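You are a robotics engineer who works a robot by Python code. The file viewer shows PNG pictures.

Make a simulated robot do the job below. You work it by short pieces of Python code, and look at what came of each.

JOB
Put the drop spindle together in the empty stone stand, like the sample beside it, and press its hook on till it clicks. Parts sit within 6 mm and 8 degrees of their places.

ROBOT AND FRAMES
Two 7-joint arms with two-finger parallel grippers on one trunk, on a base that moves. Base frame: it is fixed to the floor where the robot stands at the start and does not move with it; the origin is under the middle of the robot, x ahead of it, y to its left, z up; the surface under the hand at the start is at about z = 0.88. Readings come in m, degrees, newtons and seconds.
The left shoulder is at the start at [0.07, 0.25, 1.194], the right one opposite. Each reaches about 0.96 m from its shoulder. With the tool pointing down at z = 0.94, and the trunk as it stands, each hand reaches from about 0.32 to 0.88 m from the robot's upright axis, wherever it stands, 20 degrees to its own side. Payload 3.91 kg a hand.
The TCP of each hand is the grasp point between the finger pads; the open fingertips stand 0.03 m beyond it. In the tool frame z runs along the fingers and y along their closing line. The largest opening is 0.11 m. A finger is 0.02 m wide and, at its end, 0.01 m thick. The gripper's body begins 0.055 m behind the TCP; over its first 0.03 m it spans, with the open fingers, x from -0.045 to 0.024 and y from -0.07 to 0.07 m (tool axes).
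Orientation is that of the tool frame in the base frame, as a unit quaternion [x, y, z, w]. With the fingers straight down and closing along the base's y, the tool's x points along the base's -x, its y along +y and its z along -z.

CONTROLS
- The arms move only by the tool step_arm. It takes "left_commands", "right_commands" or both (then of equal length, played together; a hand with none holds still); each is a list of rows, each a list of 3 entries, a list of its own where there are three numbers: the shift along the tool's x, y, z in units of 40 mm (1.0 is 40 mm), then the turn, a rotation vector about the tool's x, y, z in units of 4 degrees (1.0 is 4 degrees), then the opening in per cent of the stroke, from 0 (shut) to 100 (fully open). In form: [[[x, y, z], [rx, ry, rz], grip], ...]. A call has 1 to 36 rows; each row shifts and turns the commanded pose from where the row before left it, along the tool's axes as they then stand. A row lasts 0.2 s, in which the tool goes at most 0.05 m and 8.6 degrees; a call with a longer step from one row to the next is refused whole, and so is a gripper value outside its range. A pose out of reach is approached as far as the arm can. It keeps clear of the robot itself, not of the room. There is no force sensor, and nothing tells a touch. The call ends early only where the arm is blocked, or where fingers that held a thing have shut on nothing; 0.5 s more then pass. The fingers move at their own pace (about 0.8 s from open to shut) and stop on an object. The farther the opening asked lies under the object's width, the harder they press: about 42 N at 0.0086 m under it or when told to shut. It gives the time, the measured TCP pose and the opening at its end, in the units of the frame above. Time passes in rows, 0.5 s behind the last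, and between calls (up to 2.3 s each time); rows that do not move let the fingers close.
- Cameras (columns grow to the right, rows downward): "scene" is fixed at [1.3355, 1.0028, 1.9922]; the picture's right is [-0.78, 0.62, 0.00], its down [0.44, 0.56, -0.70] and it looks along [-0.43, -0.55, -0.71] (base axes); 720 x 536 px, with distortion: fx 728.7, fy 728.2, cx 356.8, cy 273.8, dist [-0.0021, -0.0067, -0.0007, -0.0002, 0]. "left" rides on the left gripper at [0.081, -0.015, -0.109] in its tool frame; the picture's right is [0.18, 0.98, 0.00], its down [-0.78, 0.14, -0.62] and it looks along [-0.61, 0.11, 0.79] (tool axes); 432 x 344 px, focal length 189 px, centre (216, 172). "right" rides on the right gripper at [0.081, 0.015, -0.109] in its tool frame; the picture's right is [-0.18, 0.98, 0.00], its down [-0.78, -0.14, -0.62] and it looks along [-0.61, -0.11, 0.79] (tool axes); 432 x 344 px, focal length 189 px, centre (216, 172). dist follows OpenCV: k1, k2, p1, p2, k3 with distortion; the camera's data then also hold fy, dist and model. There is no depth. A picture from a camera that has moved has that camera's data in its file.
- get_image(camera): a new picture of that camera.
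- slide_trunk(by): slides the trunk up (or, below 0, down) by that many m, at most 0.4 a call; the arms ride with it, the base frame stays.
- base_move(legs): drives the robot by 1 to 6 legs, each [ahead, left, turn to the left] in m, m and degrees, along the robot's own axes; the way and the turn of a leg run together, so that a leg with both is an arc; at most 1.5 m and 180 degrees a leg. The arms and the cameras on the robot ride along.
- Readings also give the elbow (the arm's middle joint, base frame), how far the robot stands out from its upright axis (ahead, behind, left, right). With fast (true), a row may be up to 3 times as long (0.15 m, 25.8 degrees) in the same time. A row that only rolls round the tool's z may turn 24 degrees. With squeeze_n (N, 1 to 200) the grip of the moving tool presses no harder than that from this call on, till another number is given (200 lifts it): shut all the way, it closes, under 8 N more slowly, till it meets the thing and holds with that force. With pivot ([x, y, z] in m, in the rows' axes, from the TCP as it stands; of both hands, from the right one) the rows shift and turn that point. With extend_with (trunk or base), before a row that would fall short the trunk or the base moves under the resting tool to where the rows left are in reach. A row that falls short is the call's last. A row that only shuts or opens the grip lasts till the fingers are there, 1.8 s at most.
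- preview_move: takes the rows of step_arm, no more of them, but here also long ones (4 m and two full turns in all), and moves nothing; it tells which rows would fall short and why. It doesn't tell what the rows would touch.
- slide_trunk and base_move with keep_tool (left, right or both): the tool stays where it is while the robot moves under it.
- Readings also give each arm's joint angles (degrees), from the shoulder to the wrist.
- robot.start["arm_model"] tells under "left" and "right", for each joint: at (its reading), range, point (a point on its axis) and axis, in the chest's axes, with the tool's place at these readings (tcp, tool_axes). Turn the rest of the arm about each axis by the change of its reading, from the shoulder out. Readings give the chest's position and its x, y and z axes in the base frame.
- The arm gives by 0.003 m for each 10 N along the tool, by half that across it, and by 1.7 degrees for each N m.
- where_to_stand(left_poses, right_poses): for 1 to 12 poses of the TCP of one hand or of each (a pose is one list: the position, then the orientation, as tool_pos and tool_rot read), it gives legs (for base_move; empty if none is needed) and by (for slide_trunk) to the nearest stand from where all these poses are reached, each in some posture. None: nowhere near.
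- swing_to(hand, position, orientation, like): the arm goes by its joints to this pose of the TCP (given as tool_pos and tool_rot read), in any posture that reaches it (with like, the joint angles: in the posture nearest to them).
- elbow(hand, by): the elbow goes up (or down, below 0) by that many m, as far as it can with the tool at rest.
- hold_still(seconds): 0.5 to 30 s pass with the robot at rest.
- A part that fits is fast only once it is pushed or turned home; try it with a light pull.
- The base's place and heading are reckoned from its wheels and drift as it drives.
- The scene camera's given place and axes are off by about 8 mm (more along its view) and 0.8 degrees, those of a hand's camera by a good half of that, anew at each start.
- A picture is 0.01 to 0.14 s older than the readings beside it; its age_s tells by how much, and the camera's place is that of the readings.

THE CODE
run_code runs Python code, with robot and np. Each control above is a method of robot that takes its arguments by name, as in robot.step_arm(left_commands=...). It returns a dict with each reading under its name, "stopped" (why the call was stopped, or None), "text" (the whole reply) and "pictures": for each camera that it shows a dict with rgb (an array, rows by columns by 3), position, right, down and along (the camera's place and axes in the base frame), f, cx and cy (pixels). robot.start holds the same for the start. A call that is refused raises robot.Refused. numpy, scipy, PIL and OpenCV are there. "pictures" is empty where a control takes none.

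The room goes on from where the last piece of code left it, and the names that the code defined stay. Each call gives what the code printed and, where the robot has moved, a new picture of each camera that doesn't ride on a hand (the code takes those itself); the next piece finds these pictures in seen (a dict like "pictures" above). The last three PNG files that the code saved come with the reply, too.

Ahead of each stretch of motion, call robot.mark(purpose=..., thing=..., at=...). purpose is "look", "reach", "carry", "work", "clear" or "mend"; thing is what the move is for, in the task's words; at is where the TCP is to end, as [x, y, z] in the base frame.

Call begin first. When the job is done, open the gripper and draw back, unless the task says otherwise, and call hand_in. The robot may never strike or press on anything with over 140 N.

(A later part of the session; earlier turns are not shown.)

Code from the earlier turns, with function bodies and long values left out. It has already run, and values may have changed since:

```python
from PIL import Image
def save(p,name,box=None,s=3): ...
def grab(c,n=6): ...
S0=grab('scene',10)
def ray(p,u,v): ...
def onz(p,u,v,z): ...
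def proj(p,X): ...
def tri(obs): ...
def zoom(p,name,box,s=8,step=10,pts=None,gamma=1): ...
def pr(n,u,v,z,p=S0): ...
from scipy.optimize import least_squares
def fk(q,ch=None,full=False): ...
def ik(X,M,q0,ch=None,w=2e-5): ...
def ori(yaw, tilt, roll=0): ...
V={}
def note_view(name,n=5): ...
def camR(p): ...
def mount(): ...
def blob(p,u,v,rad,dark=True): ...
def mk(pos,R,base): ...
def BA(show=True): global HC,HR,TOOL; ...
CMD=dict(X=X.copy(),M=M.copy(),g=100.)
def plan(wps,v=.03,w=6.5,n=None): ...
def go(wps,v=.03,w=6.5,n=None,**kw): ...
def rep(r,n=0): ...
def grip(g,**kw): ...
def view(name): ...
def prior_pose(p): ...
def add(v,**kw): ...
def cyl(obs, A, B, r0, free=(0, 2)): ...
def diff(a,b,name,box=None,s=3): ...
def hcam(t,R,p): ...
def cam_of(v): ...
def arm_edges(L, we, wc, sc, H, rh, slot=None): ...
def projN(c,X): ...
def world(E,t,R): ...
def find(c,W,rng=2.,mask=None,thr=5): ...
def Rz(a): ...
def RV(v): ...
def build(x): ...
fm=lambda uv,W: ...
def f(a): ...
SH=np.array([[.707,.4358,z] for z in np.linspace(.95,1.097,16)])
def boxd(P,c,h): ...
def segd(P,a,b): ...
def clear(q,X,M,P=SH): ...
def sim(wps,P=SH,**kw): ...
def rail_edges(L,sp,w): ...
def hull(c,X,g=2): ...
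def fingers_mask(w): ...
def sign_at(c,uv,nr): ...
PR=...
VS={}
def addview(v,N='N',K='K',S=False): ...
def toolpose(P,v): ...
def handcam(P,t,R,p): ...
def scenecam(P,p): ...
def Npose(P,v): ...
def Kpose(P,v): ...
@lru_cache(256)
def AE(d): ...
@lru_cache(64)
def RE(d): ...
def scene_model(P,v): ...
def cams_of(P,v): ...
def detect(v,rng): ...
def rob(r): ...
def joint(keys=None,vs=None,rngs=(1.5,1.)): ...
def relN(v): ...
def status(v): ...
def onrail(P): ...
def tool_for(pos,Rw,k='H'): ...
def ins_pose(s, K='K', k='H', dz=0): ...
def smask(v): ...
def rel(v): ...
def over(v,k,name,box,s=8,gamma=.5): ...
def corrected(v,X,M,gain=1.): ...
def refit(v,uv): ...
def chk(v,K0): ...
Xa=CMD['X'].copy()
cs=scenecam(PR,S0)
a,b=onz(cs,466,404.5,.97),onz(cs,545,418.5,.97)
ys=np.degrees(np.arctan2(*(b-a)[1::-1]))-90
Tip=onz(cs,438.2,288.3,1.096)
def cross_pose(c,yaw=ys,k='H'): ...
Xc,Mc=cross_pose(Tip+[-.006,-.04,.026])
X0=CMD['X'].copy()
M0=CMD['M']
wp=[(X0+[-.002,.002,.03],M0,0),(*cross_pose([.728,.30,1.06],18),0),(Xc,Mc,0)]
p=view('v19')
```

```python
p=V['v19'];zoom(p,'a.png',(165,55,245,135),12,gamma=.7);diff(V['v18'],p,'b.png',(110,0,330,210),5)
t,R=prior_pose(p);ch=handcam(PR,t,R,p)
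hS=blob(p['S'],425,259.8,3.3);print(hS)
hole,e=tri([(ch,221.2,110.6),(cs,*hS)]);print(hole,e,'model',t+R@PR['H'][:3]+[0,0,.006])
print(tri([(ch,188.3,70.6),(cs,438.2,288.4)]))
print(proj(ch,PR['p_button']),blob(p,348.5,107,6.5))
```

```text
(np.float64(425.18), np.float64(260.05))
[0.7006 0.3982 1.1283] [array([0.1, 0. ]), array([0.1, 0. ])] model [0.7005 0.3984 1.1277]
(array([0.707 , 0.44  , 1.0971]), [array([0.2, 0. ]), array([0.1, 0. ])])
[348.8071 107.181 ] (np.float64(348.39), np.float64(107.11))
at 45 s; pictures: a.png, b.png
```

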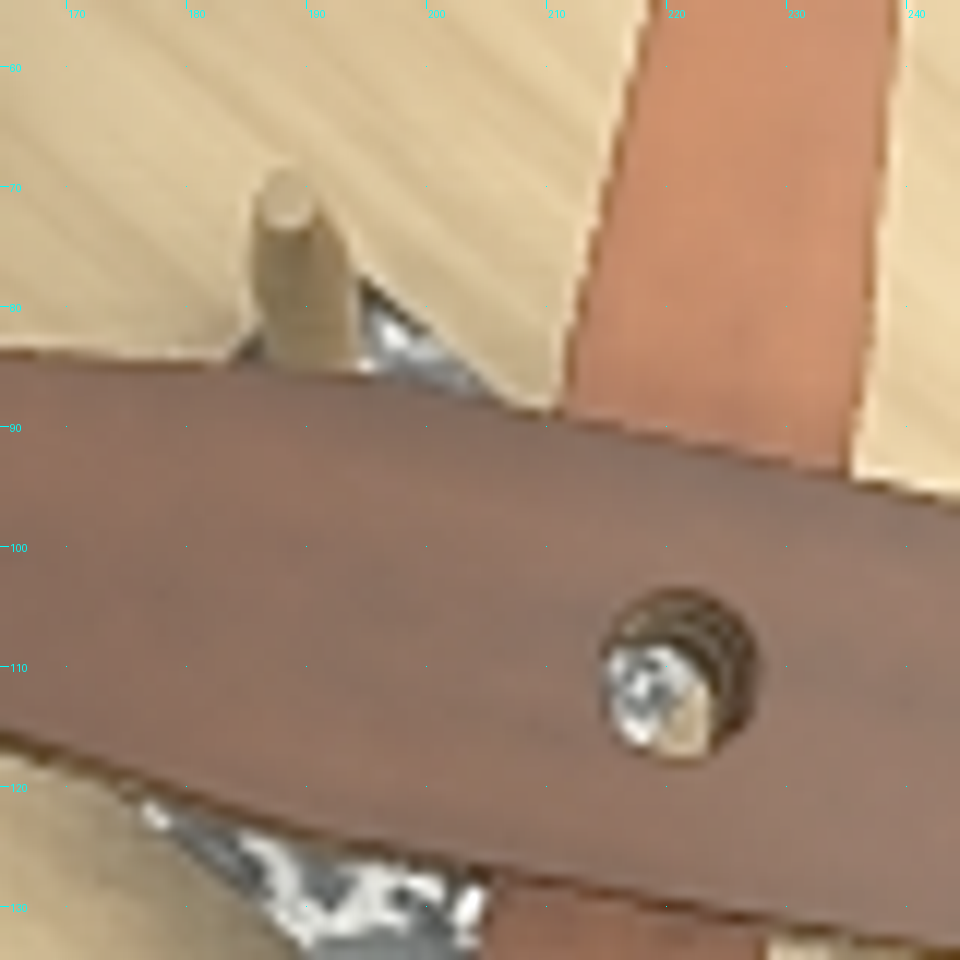

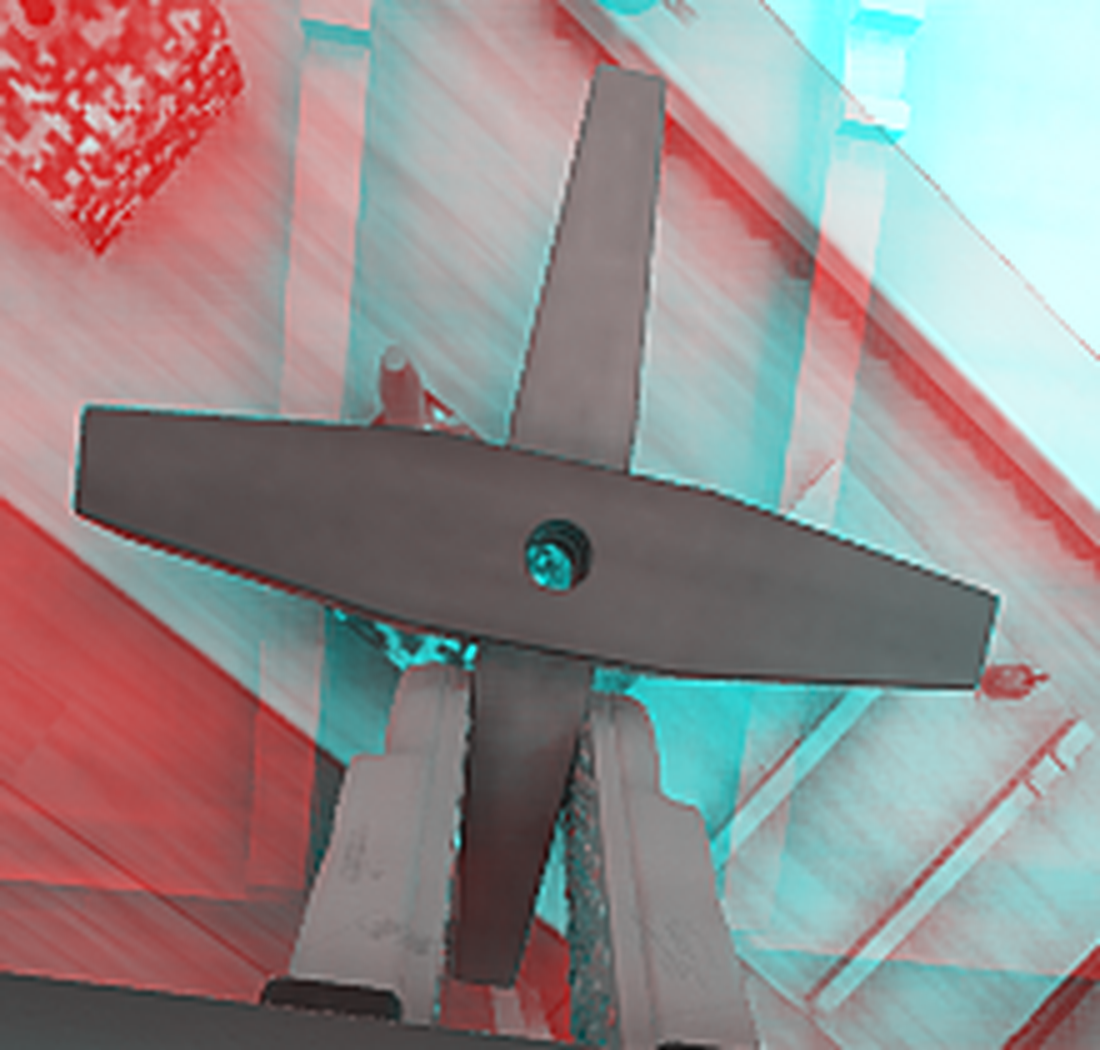

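```python
Tip=tri([(ch,188.4,71.2),(cs,438.2,288.4)])[0];dl=Tip-hole;dl[2]=0;Xa=CMD['X'].copy()
holeT=R.T@(hole-t);upT=R.T@np.array([0,0,1.])
go([(Xa+dl*.85+[0,0,-.003],Mc,0),(Xa+dl+[0,0,-.007],Mc,0)],v=.01)
p=view('v20');t,R=prior_pose(p);ch=handcam(PR,t,R,p);h=t+R@holeT;print(h,Tip,proj(ch,[*h[:2],Tip[2]]),proj(ch,Tip))
hS=blob(p['S'],*proj(cs,h),3.3);print(tri([(ch,221.2,110.6),(cs,*hS)]))
zoom(p,'a.png',(205,95,237,127),25,gamma=.7,pts=[proj(ch,[*h[:2],Tip[2]])])
```

```text
rows 7 stopped None pos [0.677, 0.4147, 1.1307] err mm [ 1.8 -0.8  0.4] rot err [-0.24  0.09  0.11] w 0.0168 q [81.8, 53.3, -61.6, 94.4, -121.6, 103.5, 68.9] chest [0.004, 0.0005, 1.1897]
[0.7074 0.4398 1.1219] [0.7068 0.4398 1.0968] [217.7932 114.9061] [217.3135 115.3562]
(array([0.7072, 0.4399, 1.1224]), [array([-0.1, -0. ]), array([-0., -0.])])
at 47 s; pictures: scene, a.png
```

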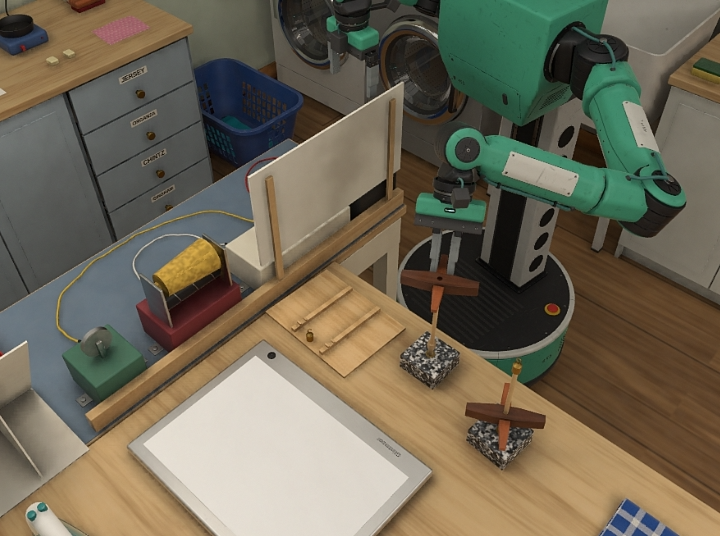

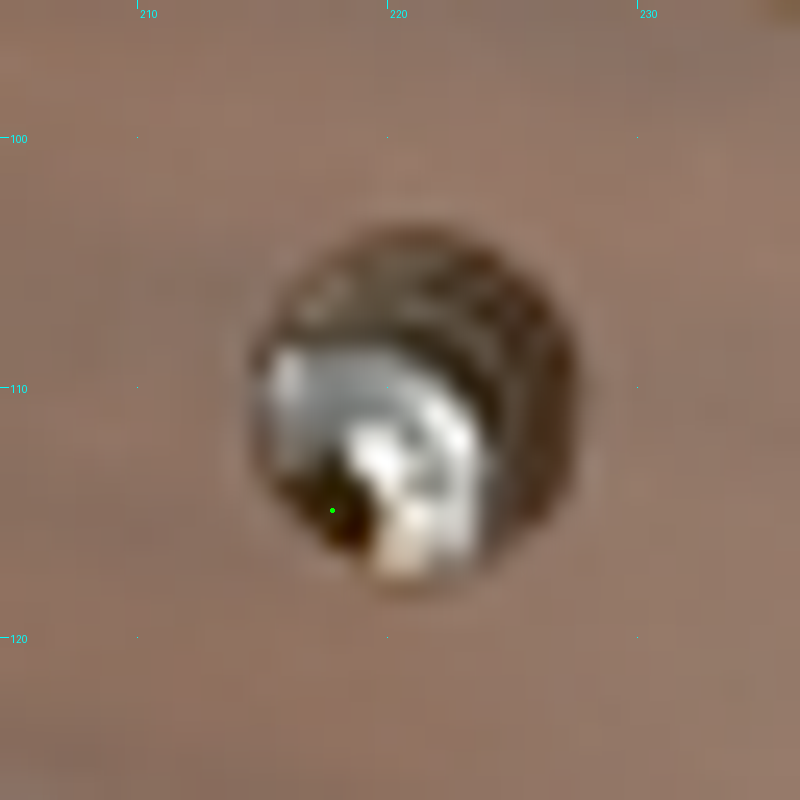

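```python
Xa=CMD['X'].copy()
go([(Xa+[-.0004,0,-.005],Mc,0),(Xa+[-.0005,-.0003,-.04],Mc,0)],v=.007)
p=view('v21');t,R=prior_pose(p);print(t+R@holeT)
diff(V['v20'],p,'a.png',(110,0,330,210),5);zoom(p['S'],'b.png',(385,250,495,390),7,gamma=.7)
```

```text
rows 8 stopped None pos [0.6744, 0.4144, 1.0892] err mm [-0.3 -0.8 -1.1] rot err [-0.24  0.09  0.11] w 0.0168 q [77.9, 54.4, -62.5, 96.0, -123.2, 100.0, 70.8] chest [0.004, 0.0005, 1.1897]
[0.7056 0.4399 1.0811]
at 49 s; pictures: scene, a.png, b.png
```

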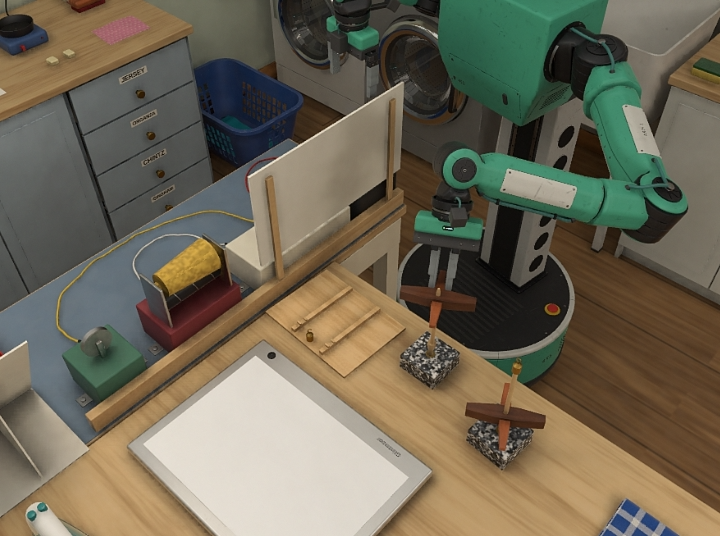

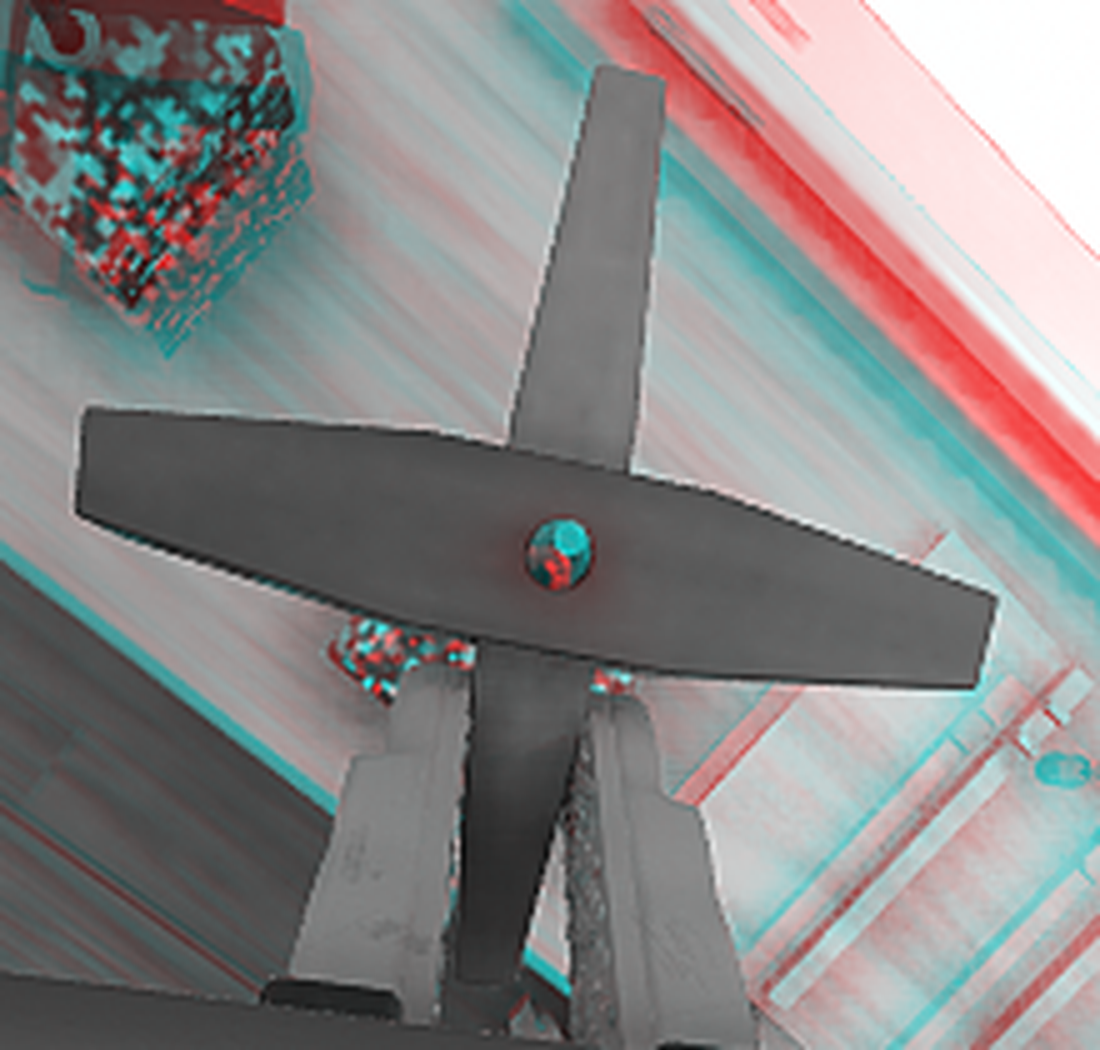

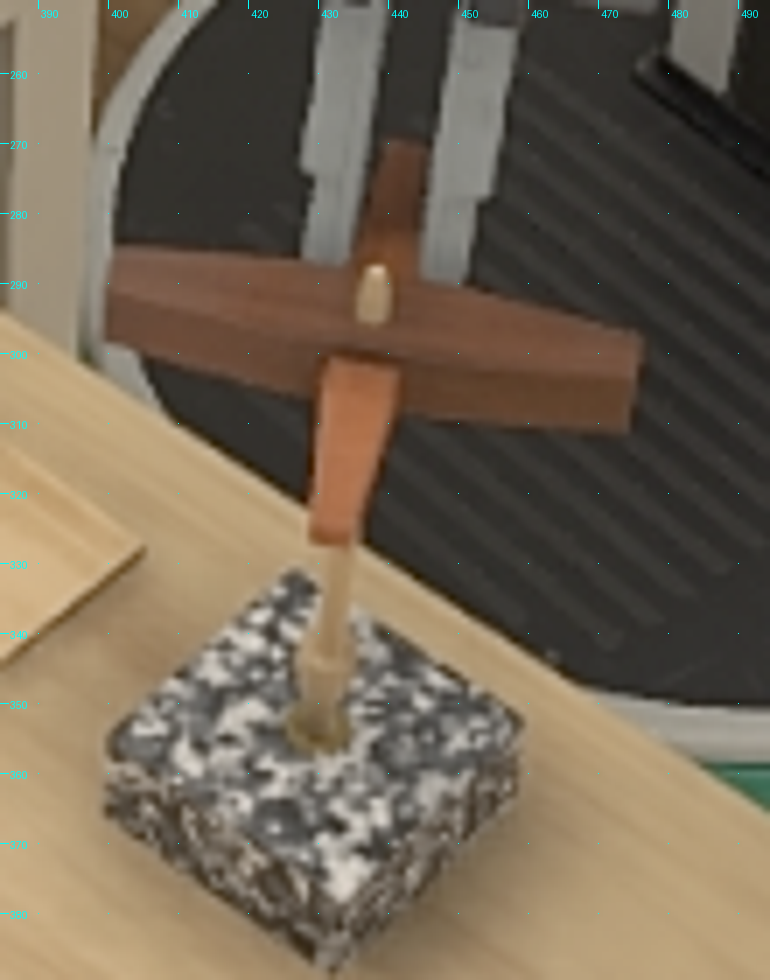

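```python
Xa=CMD['X'].copy()
go([(Xa+[.0005,-.0028,-.055],Mc,0),(Xa+[.0005,-.0036,-.1085],Mc,0)],v=.012)
p=view('v22');t,R=prior_pose(p);print(t+R@holeT)
save(p,'a.png');zoom(p['S'],'b.png',(385,250,565,480),5,gamma=.7)
```

```text
rows 12 stopped None pos [0.6759, 0.4113, 0.9816] err mm [ 0.7 -0.3 -0.2] rot err [-0.21  0.1   0.  ] w 0.0168 q [68.2, 54.9, -65.4, 96.6, -128.8, 90.4, 74.9] chest [0.0039, 0.0005, 1.1897]
[0.7066 0.4358 0.973 ]
at 52 s; pictures: scene, a.png, b.png
```

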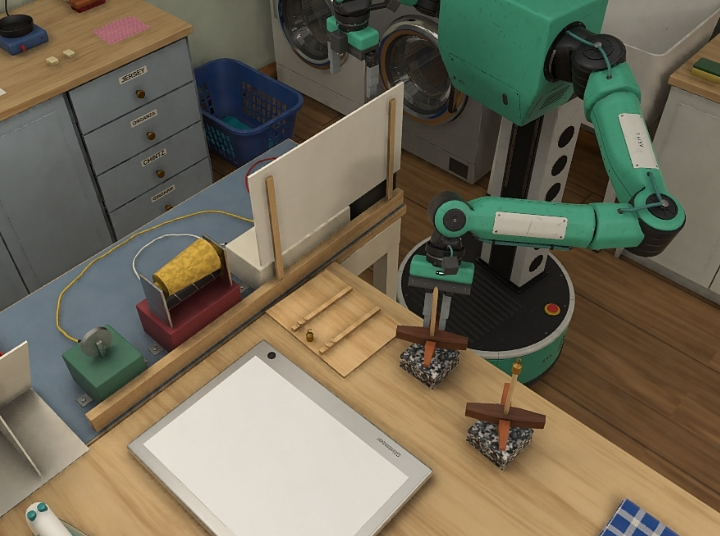

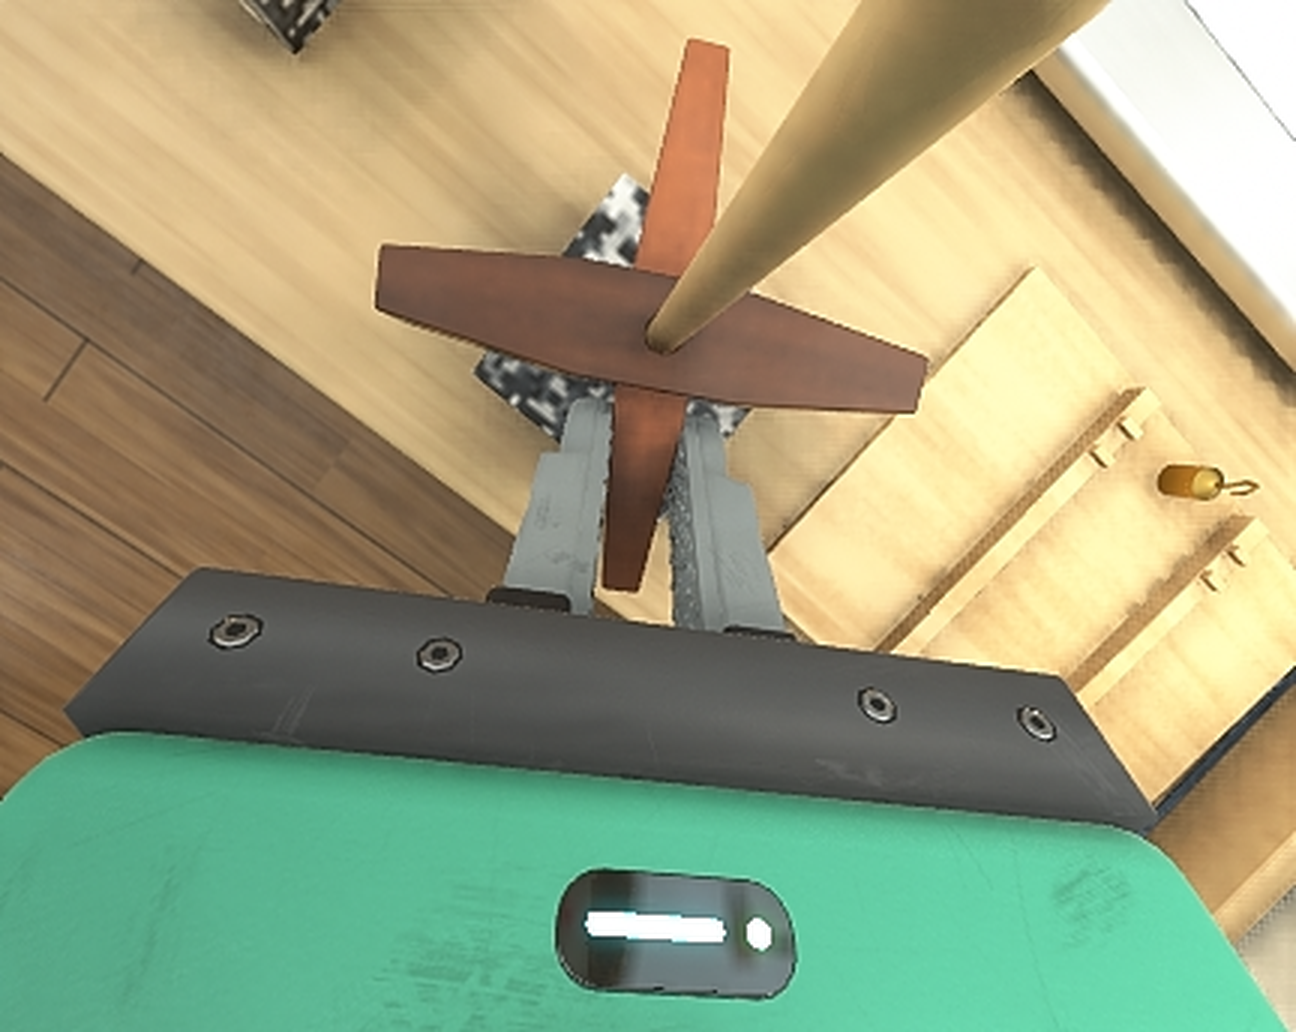

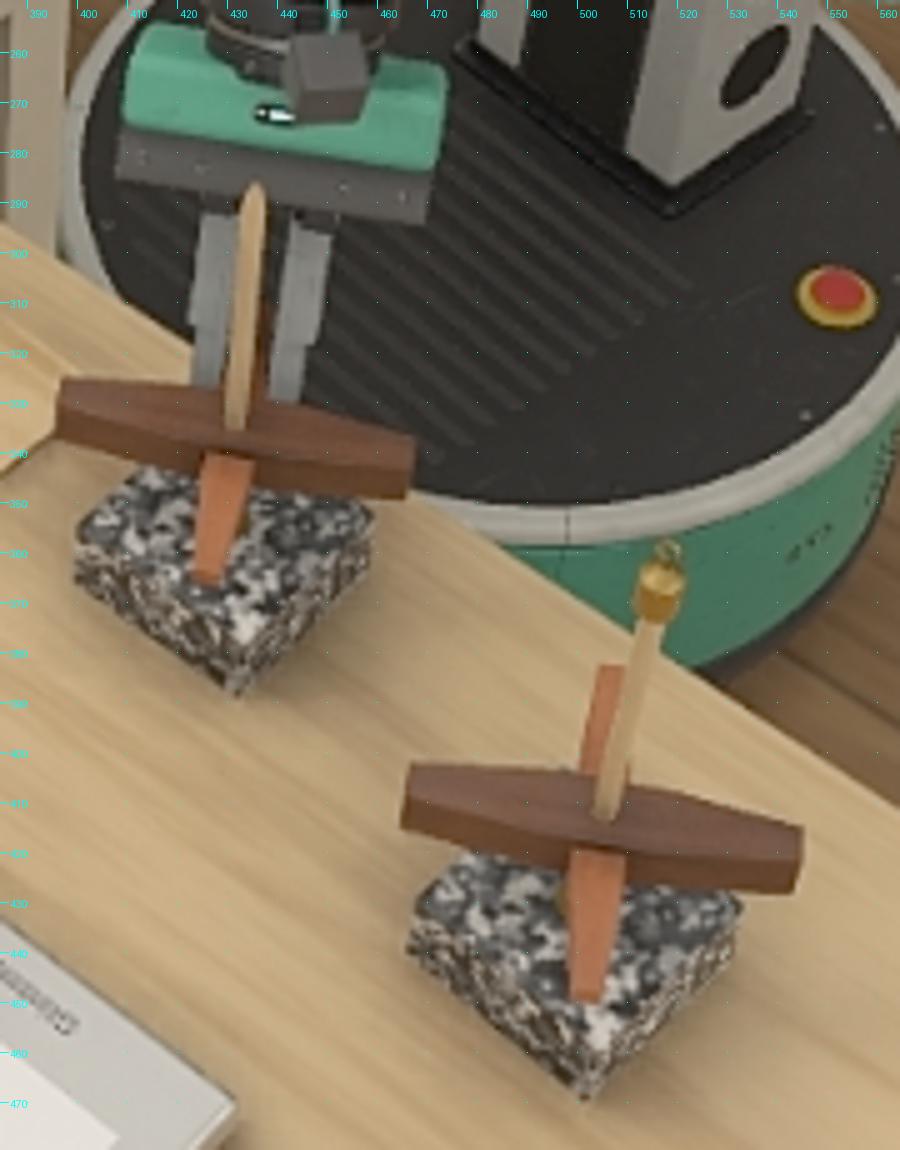

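```python
def hc_(v): return handcam(PR,*(toolpose(PR,v) if v in VS else prior_pose(V[v])),V[v])
def tiles(items,name,half=20,s=10,cols=3,gamma=.7):
    ims=[]
    for c,X,pts in items:
        u,v=np.round(proj(c,X)).astype(int);h=half//2 if 'dist' in c else half
        zoom(c,'/tmp/t.jpg',(u-h,v-h,u+h,v+h),s*half//h,step=5,gamma=gamma,pts=None if pts is None else projN(c,np.array(pts)));ims.append(Image.open('/tmp/t.jpg').copy())
    w=ims[0].width;im=Image.new('RGB',(w*cols,w*((len(ims)+cols-1)//cols)))
    for i,a in enumerate(ims): im.paste(a,(w*(i%cols),w*(i//cols)))
    im.save(name)
Sav=scenecam(PR,dict(S0,rgb=np.mean([V[v]['S']['rgb'] for v in ['v5','v6','v7','v11','v12','v13','v19','v20','v21','v22']],0).astype(np.uint8)))
cp=np.array([.8468,.2457,.902])
tiles([(hc_(v),cp,None) for v in ['v3','v7','v9','v22','v2']]+[(Sav,cp,None),(Sav,onz(cs,517.5,365,1.1),None),(hc_('v8'),cp,None),(hc_('v21'),cp,None)],'a.png',22,10)
```

```text
at 52 s; pictures: a.png
```

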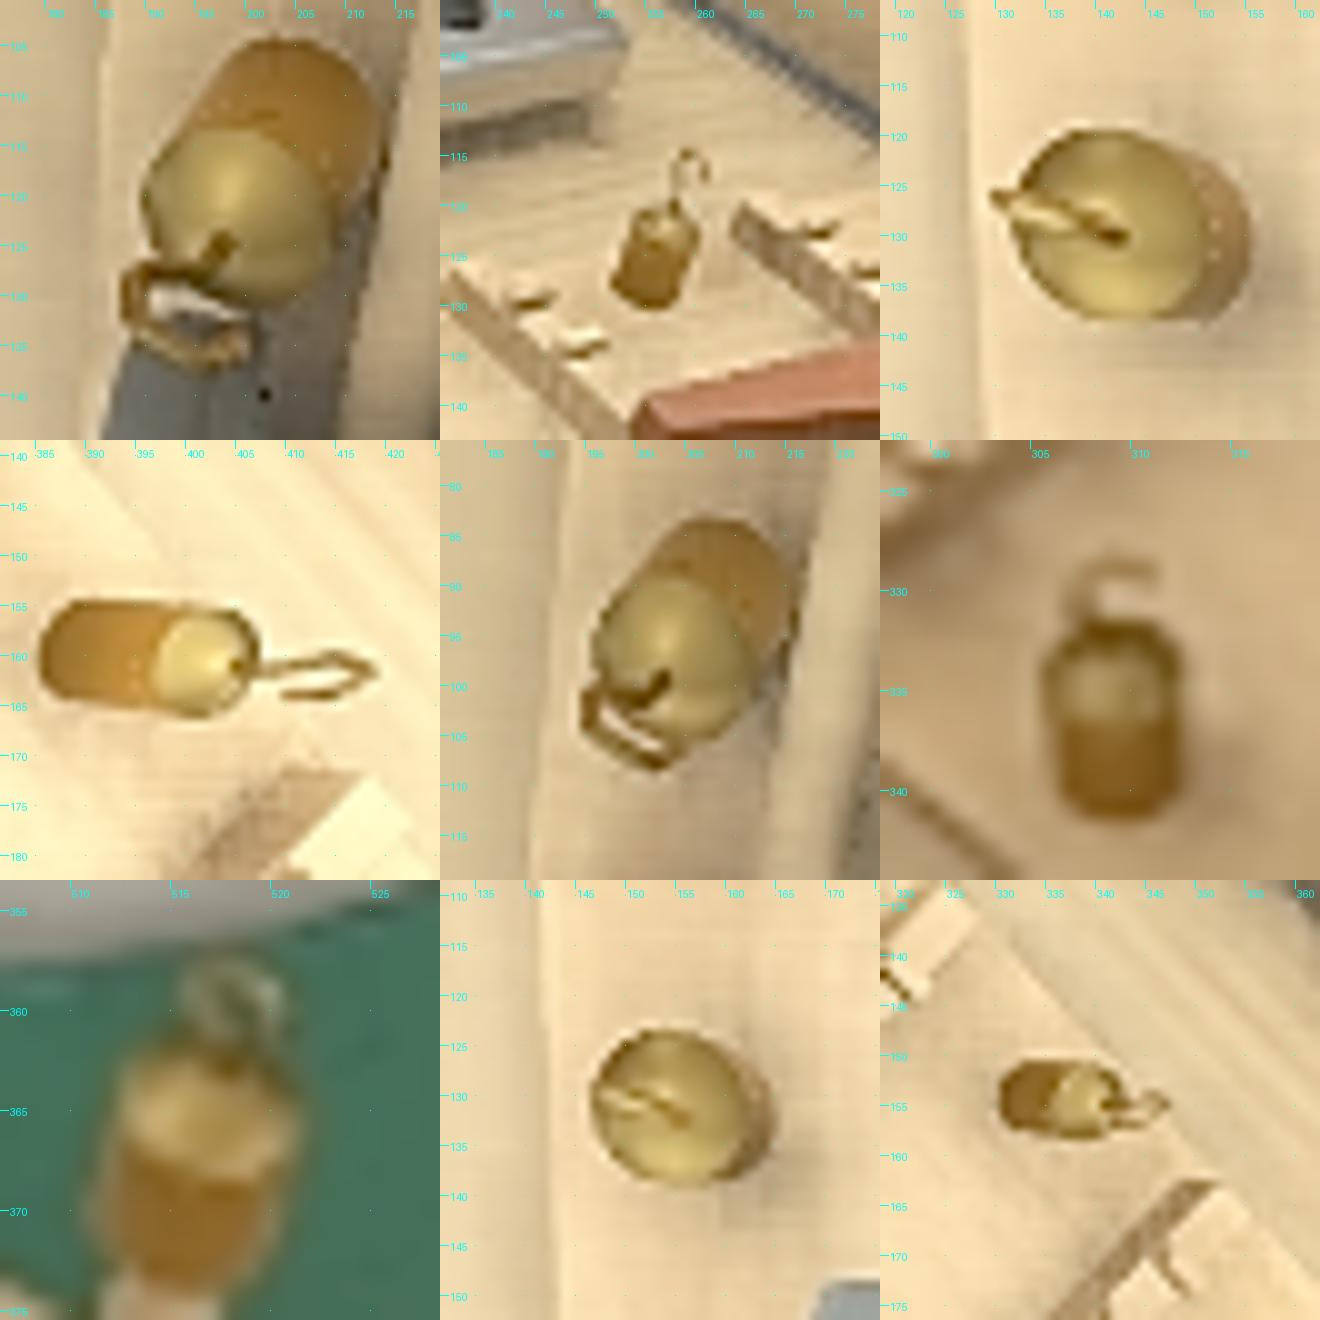

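```python
apex,e=tri([(hc_(v),*uv) for v,uv in dict(v3=(197.7,124.6),v9=(141.5,130.1),v22=(405.2,161),v2=(202.5,99.3),v8=(155.3,131.4),v7=(257.8,120.3)).items()]);print(apex,e)
th=np.linspace(0,2*np.pi,360)
def circ(c,r,z,n=360): a=np.linspace(0,2*np.pi,n,endpoint=False);return np.c_[c[0]+r*np.cos(a),c[1]+r*np.sin(a),np.full(n,z)]
ob=[('v3',0,(203,104.2)),('v3',0,(210.5,107.5)),('v3',0,(197,107)),('v9',0,(155.6,131)),('v22',0,(385.3,160)),('v2',0,(207.5,83.3)),('v7',0,(255.5,130.4)),
('v3',1,(199.5,113.2)),('v3',1,(189.6,120.5)),('v3',1,(208.5,123)),('v9',1,(150.8,130.5)),('v9',1,(140,119.3)),('v9',1,(142.5,138.4)),('v22',1,(396.7,161.5)),('v22',1,(402,155.3)),('v22',1,(400.5,166.1)),('v2',1,(203,89))]
def f(x): return [np.linalg.norm(projN(hc_(v),circ(x[:2],x[2],x[3+k],2000))-uv,axis=1).min() for v,k,uv in ob]+list((x[:2]-apex[:2])/.001)
s=least_squares(f,[*apex[:2],.0072,.885,.898],x_scale=.001);print(s.x,np.round(s.fun,1));CAP=s.x
Mk=ori(15,30);dk=Rz(15)[:,0];RC=np.array([-.0105,0,.03])
Xk=np.r_[CAP[:2],CAP[3]+.002]-dk*.005-Mk@RC;print(Xk)
Xa=CMD['X'].copy()
wpk=[(Xa-Mc[:,2]*.035,Mc,27),([.675,.31,1.015],ori(30,29),27),([.76,.245,.985],ori(18,30),27),(Xk-Mk[:,2]*.035,Mk,27)]
CR=np.r_[SH,[np.r_[.7067,.4358,.972]+Rz(ys+a)[:,0]*s for a in(0,90,180,270) for s in(.02,.035,.05,.065)]]
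sim(wpk,P=CR)
```

```text
[0.8462 0.2458 0.9041] [array([0.6, 0.8]), array([-0.9, -0.8]), array([0.5, 0.3]), array([0.6, 0.5]), array([-1.4,  0.2]), array([-0. ,  0.6])]
[0.8468 0.2458 0.0069 0.8856 0.9   ] [ 0.1  0.3  0.3  0.1  0.6  0.3  0.3  0.2  0.2  0.1  0.3  0.5  0.5  0.6  0.1  0.   0.   0.6 -0. ]
[0.8363 0.243  0.9189]
0 [0.67  0.41  0.995] [  69.   55.  -65.   97. -128.   91.   75.] 0.0 {'fore': 109, 'wrist': 50, 'body': 44, 'fing': 0, 'cam': 38}
2 [0.663 0.384 1.014] [  70.   54.  -65.  100. -128.   95.   76.] 0.0 {'fore': 138, 'wrist': 74, 'body': 65, 'fing': 10, 'cam': 65}
4 [0.672 0.322 1.015] [  71.   48.  -66.  100. -129.   95.   76.] 0.0 {'fore': 168, 'wrist': 116, 'body': 89, 'fing': 44, 'cam': 92}
6 [0.697 0.28  1.009] [  72.   43.  -68.   97. -130.   93.   72.] 0.0 {'fore': 171, 'wrist': 140, 'body': 101, 'fing': 80, 'cam': 125}
8 [0.745 0.249 0.991] [  73.   36.  -69.   87. -132.   86.   65.] 0.0 {'fore': 156, 'wrist': 154, 'body': 110, 'fing': 99, 'cam': 160}
10 [0.791 0.24  0.968] [  73.   31.  -70.   76. -132.   80.   58.] 0.0 {'fore': 140, 'wrist': 138, 'body': 95, 'fing': 121, 'cam': 173}
12 [0.819 0.238 0.949] [  73.   28.  -71.   67. -132.   76.   54.] 0.0 {'fore': 133, 'wrist': 129, 'body': 92, 'fing': 130, 'cam': 171}
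every row is in reach
at 52 s; pictures: scene
```

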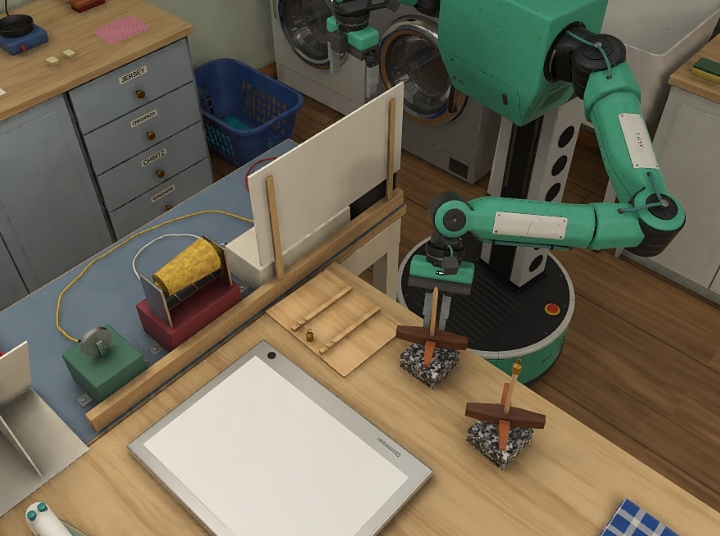

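```python
robot.mark(purpose='clear',thing='crossed arms of the spindle',at=(Xa-Mc[:,2]*.05).tolist())
grip(29)
robot.mark(purpose='reach',thing='hook',at=Xk.tolist())
go([(Xa-Mc[:,2]*.025,Mc,29),(Xa-Mc[:,2]*.05,Mc,29),([.675,.31,1.025],ori(30,29),29),([.76,.245,.985],ori(18,30),29),(Xk-Mk[:,2]*.03,Mk,29)])
p=view('v23');c=hc_('v23');zoom(p,'a.png',(160,60,290,190),8,gamma=.8,pts=projN(c,np.r_[circ(CAP,CAP[2],CAP[3],12),circ(CAP,CAP[2],CAP[4],12),[apex]]));zoom(p['S'],'b.png',(385,250,565,480),5,gamma=.7)
```

```text
rows 0 stopped None pos [0.6754, 0.4111, 0.9816] err mm [ 0.2 -0.5 -0.2] rot err [-0.15  0.01 -0.11] w 0.0317 q [68.1, 54.9, -65.5, 96.8, -129.0, 90.4, 74.9] chest [0.0039, 0.0004, 1.1897]
rows 13 stopped None pos [0.8217, 0.2385, 0.9454] err mm [-0.1 -0.6  0.6] rot err [ 0.05  0.08 -0.11] w 0.0317 q [72.6, 27.7, -70.3, 67.7, -132.4, 75.8, 53.7] chest [0.0061, 0.0006, 1.1939]
at 56 s; pictures: scene, a.png, b.png
```

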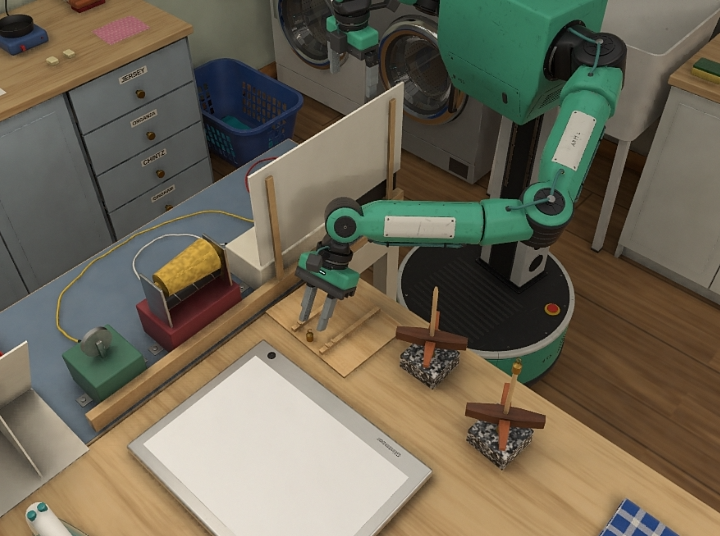

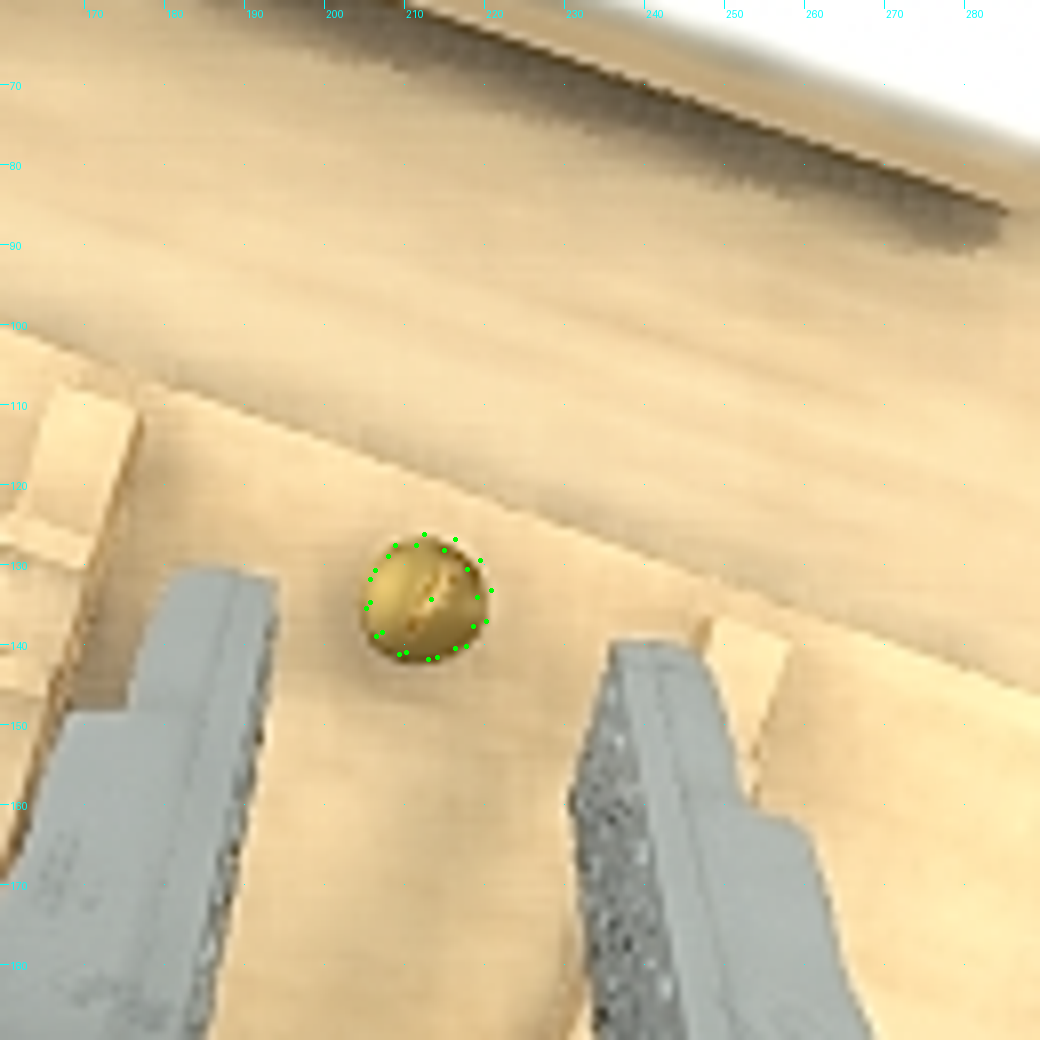

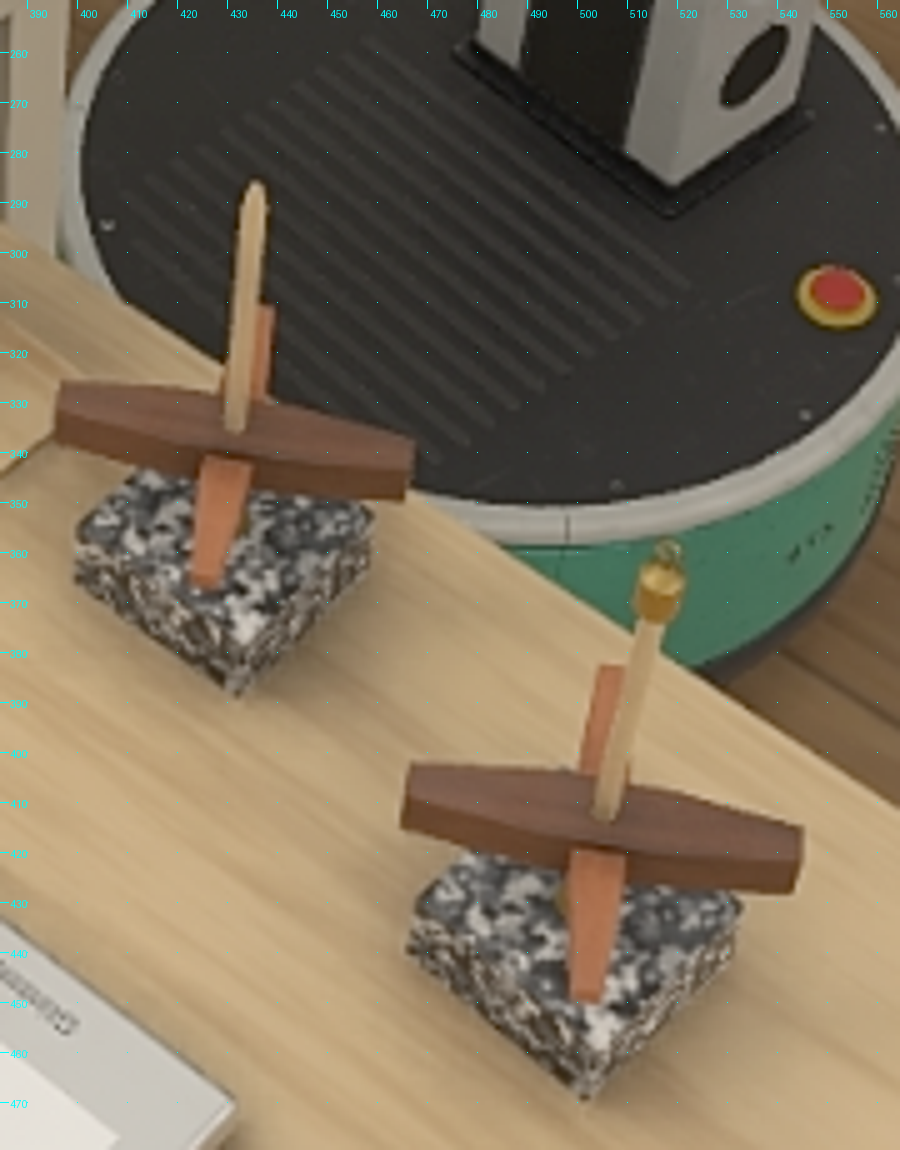

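```python
Xk2=Xk+[-.0004,.0006,-.0005]
go([(Xk2,Mk,24)],v=.011)
p=view('v24');c=hc_('v24');zoom(p,'a.png',(180,110,250,180),12,gamma=.8,pts=projN(c,np.r_[circ(CAP,CAP[2],CAP[4],12)]))
t,R=prior_pose(p);print(R.T@(np.r_[CAP[:2],CAP[3]]-t))
grip(0,squeeze_n=200)
p=view('v25');c=hc_('v25');zoom(p,'b.png',(180,110,250,180),12,gamma=.8,pts=projN(c,np.r_[circ(CAP,CAP[2],CAP[4],12)]));zoom(p['S'],'c.png',(280,300,350,360),12,gamma=.7)
```

```text
rows 5 stopped None pos [0.8354, 0.2432, 0.9186] err mm [-0.5 -0.4  0.2] rot err [ 0.26  0.11 -0.06] w 0.0256 q [71.5, 25.8, -71.0, 62.5, -133.2, 72.2, 52.1] chest [0.006, 0.0006, 1.1939]
[-0.0063  0.0006  0.0339]
rows 0 stopped None pos [0.8351, 0.2434, 0.9188] err mm [-0.8 -0.2  0.4] rot err [ 0.05  0.08 -0.11] w 0.0125 q [71.4, 25.9, -70.9, 62.8, -133.2, 72.1, 52.2] chest [0.006, 0.0007, 1.194]
at 58 s; pictures: scene, a.png, b.png, c.png
```

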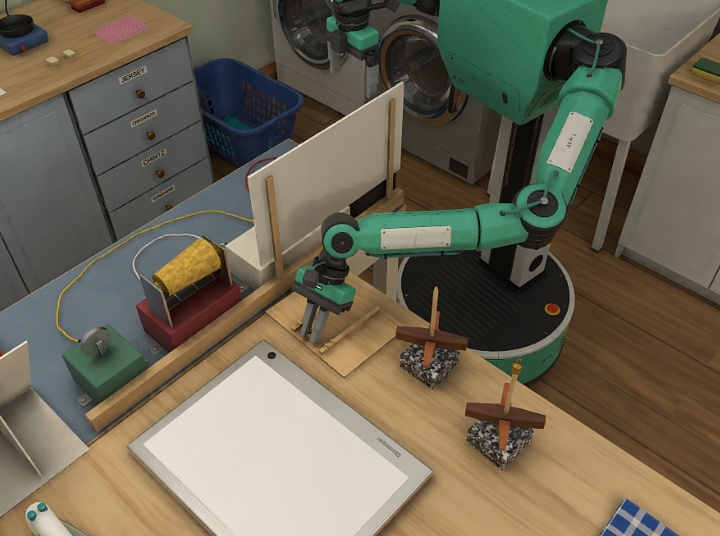

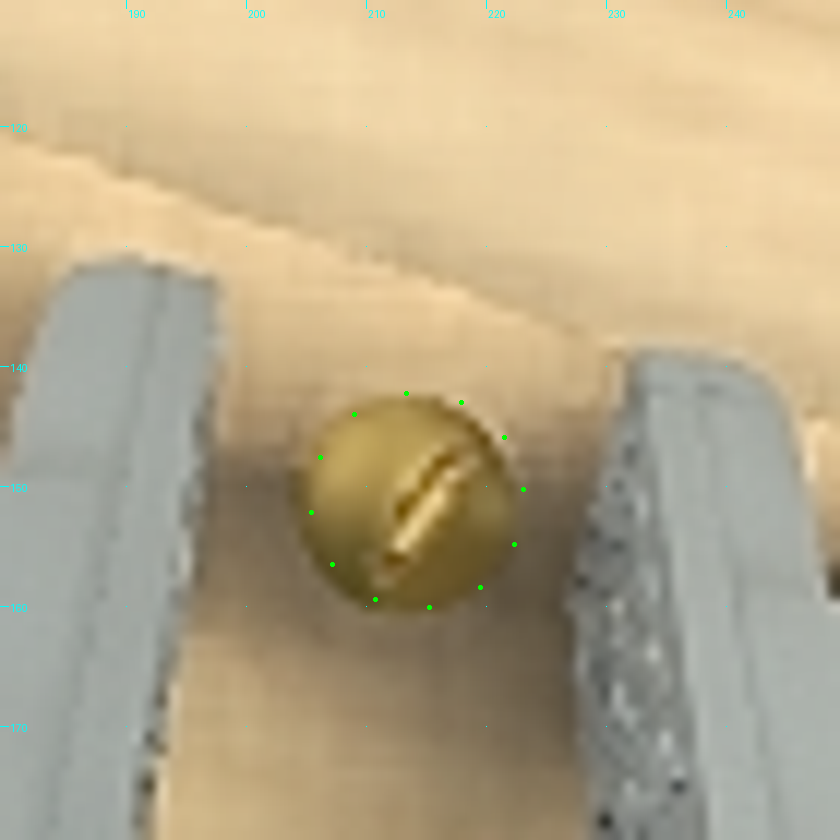

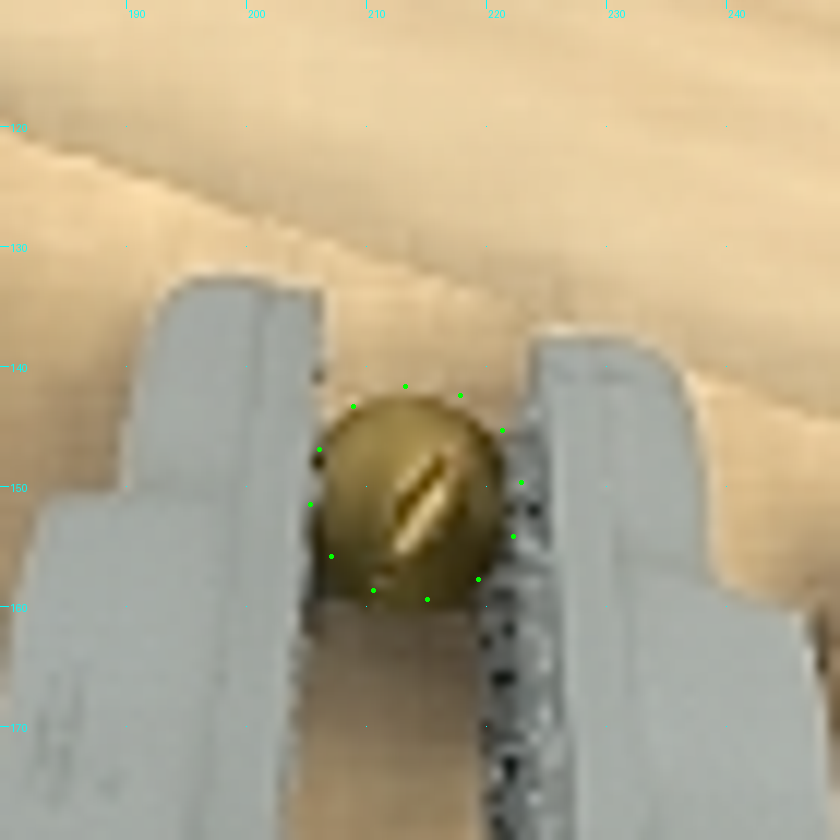

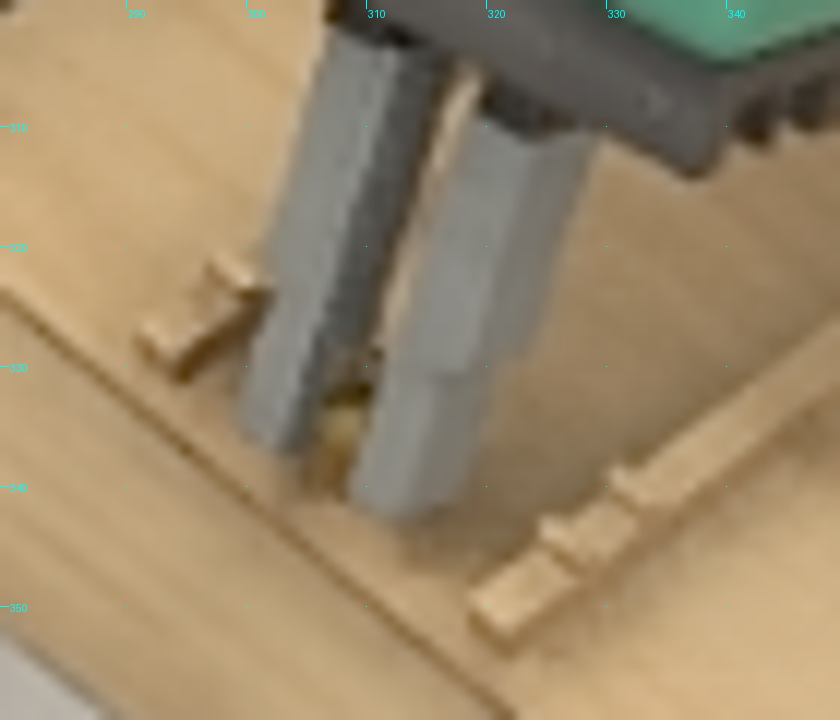

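```python
t,R=prior_pose(V['v25']);c=hc_('v25');sh=onz(c,213.1,151.4,CAP[4])
capT=R.T@(np.r_[sh[:2],.885]-t);shT=R.T@(sh-t);upK=R.T@[0,0,1.];print(capT,upK)
Tip=onz(cs,435.6,286.3,1.0968);print(Tip)
Mh=ori(38,30);Xh=Tip+[-.010,-.028,.009]-Mh@capT
wp=[(Xk2+[-.002,.001,.035],Mk,0),([.765,.285,1.07],ori(26,30),0),(Xh,Mh,0)]
sim(wp,P=CR)
robot.mark(purpose='carry',thing='hook',at=(Tip-[0,0,.012]-Mh@capT).tolist())
go(wp)
p=view('v26');zoom(p,'a.png',(170,90,250,170),12,gamma=.8,pts=[proj(hc_('v26'),Tip)]);zoom(p['S'],'b.png',(400,245,470,305),14,gamma=.7)
```

```text
[-0.0071 -0.0004  0.0348] [ 0.5008 -0.0011 -0.8656]
[0.707  0.4334 1.0968]
0 [0.836 0.244 0.93 ] [  72.   26.  -71.   62. -132.   73.   51.] 0.0 {'fore': 120, 'wrist': 119, 'body': 89, 'fing': 129, 'cam': 165}
2 [0.827 0.248 0.98 ] [  75.   28.  -69.   66. -131.   78.   52.] 0.0 {'fore': 128, 'wrist': 139, 'body': 93, 'fing': 126, 'cam': 189}
4 [0.797 0.264 1.031] [  78.   32.  -68.   74. -130.   86.   58.] 0.0 {'fore': 141, 'wrist': 147, 'body': 120, 'fing': 105, 'cam': 176}
6 [0.764 0.286 1.072] [  79.   36.  -67.   82. -129.   93.   64.] 0.0 {'fore': 159, 'wrist': 140, 'body': 98, 'fing': 96, 'cam': 164}
8 [0.735 0.319 1.103] [  81.   41.  -65.   87. -127.   98.   67.] 0.0 {'fore': 174, 'wrist': 133, 'body': 90, 'fing': 85, 'cam': 160}
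10 [0.706 0.366 1.129] [  82.   46.  -63.   91. -126.  102.   69.] 0.0 {'fore': 190, 'wrist': 126, 'body': 103, 'fing': 32, 'cam': 165}
12 [0.688 0.398 1.139] [  82.   50.  -62.   93. -125.  103.   69.] 0.0 {'fore': 198, 'wrist': 125, 'body': 110, 'fing': 24, 'cam': 173}
every row is in reach
rows 13 stopped None pos [0.6898, 0.3991, 1.1409] err mm [1.5 0.9 1.4] rot err [-0.13  0.15  0.18] w 0.0125 q [82.0, 50.4, -61.3, 93.2, -124.5, 104.0, 69.1] chest [0.0042, 0.0014, 1.193]
at 61 s; pictures: scene, a.png, b.png
```

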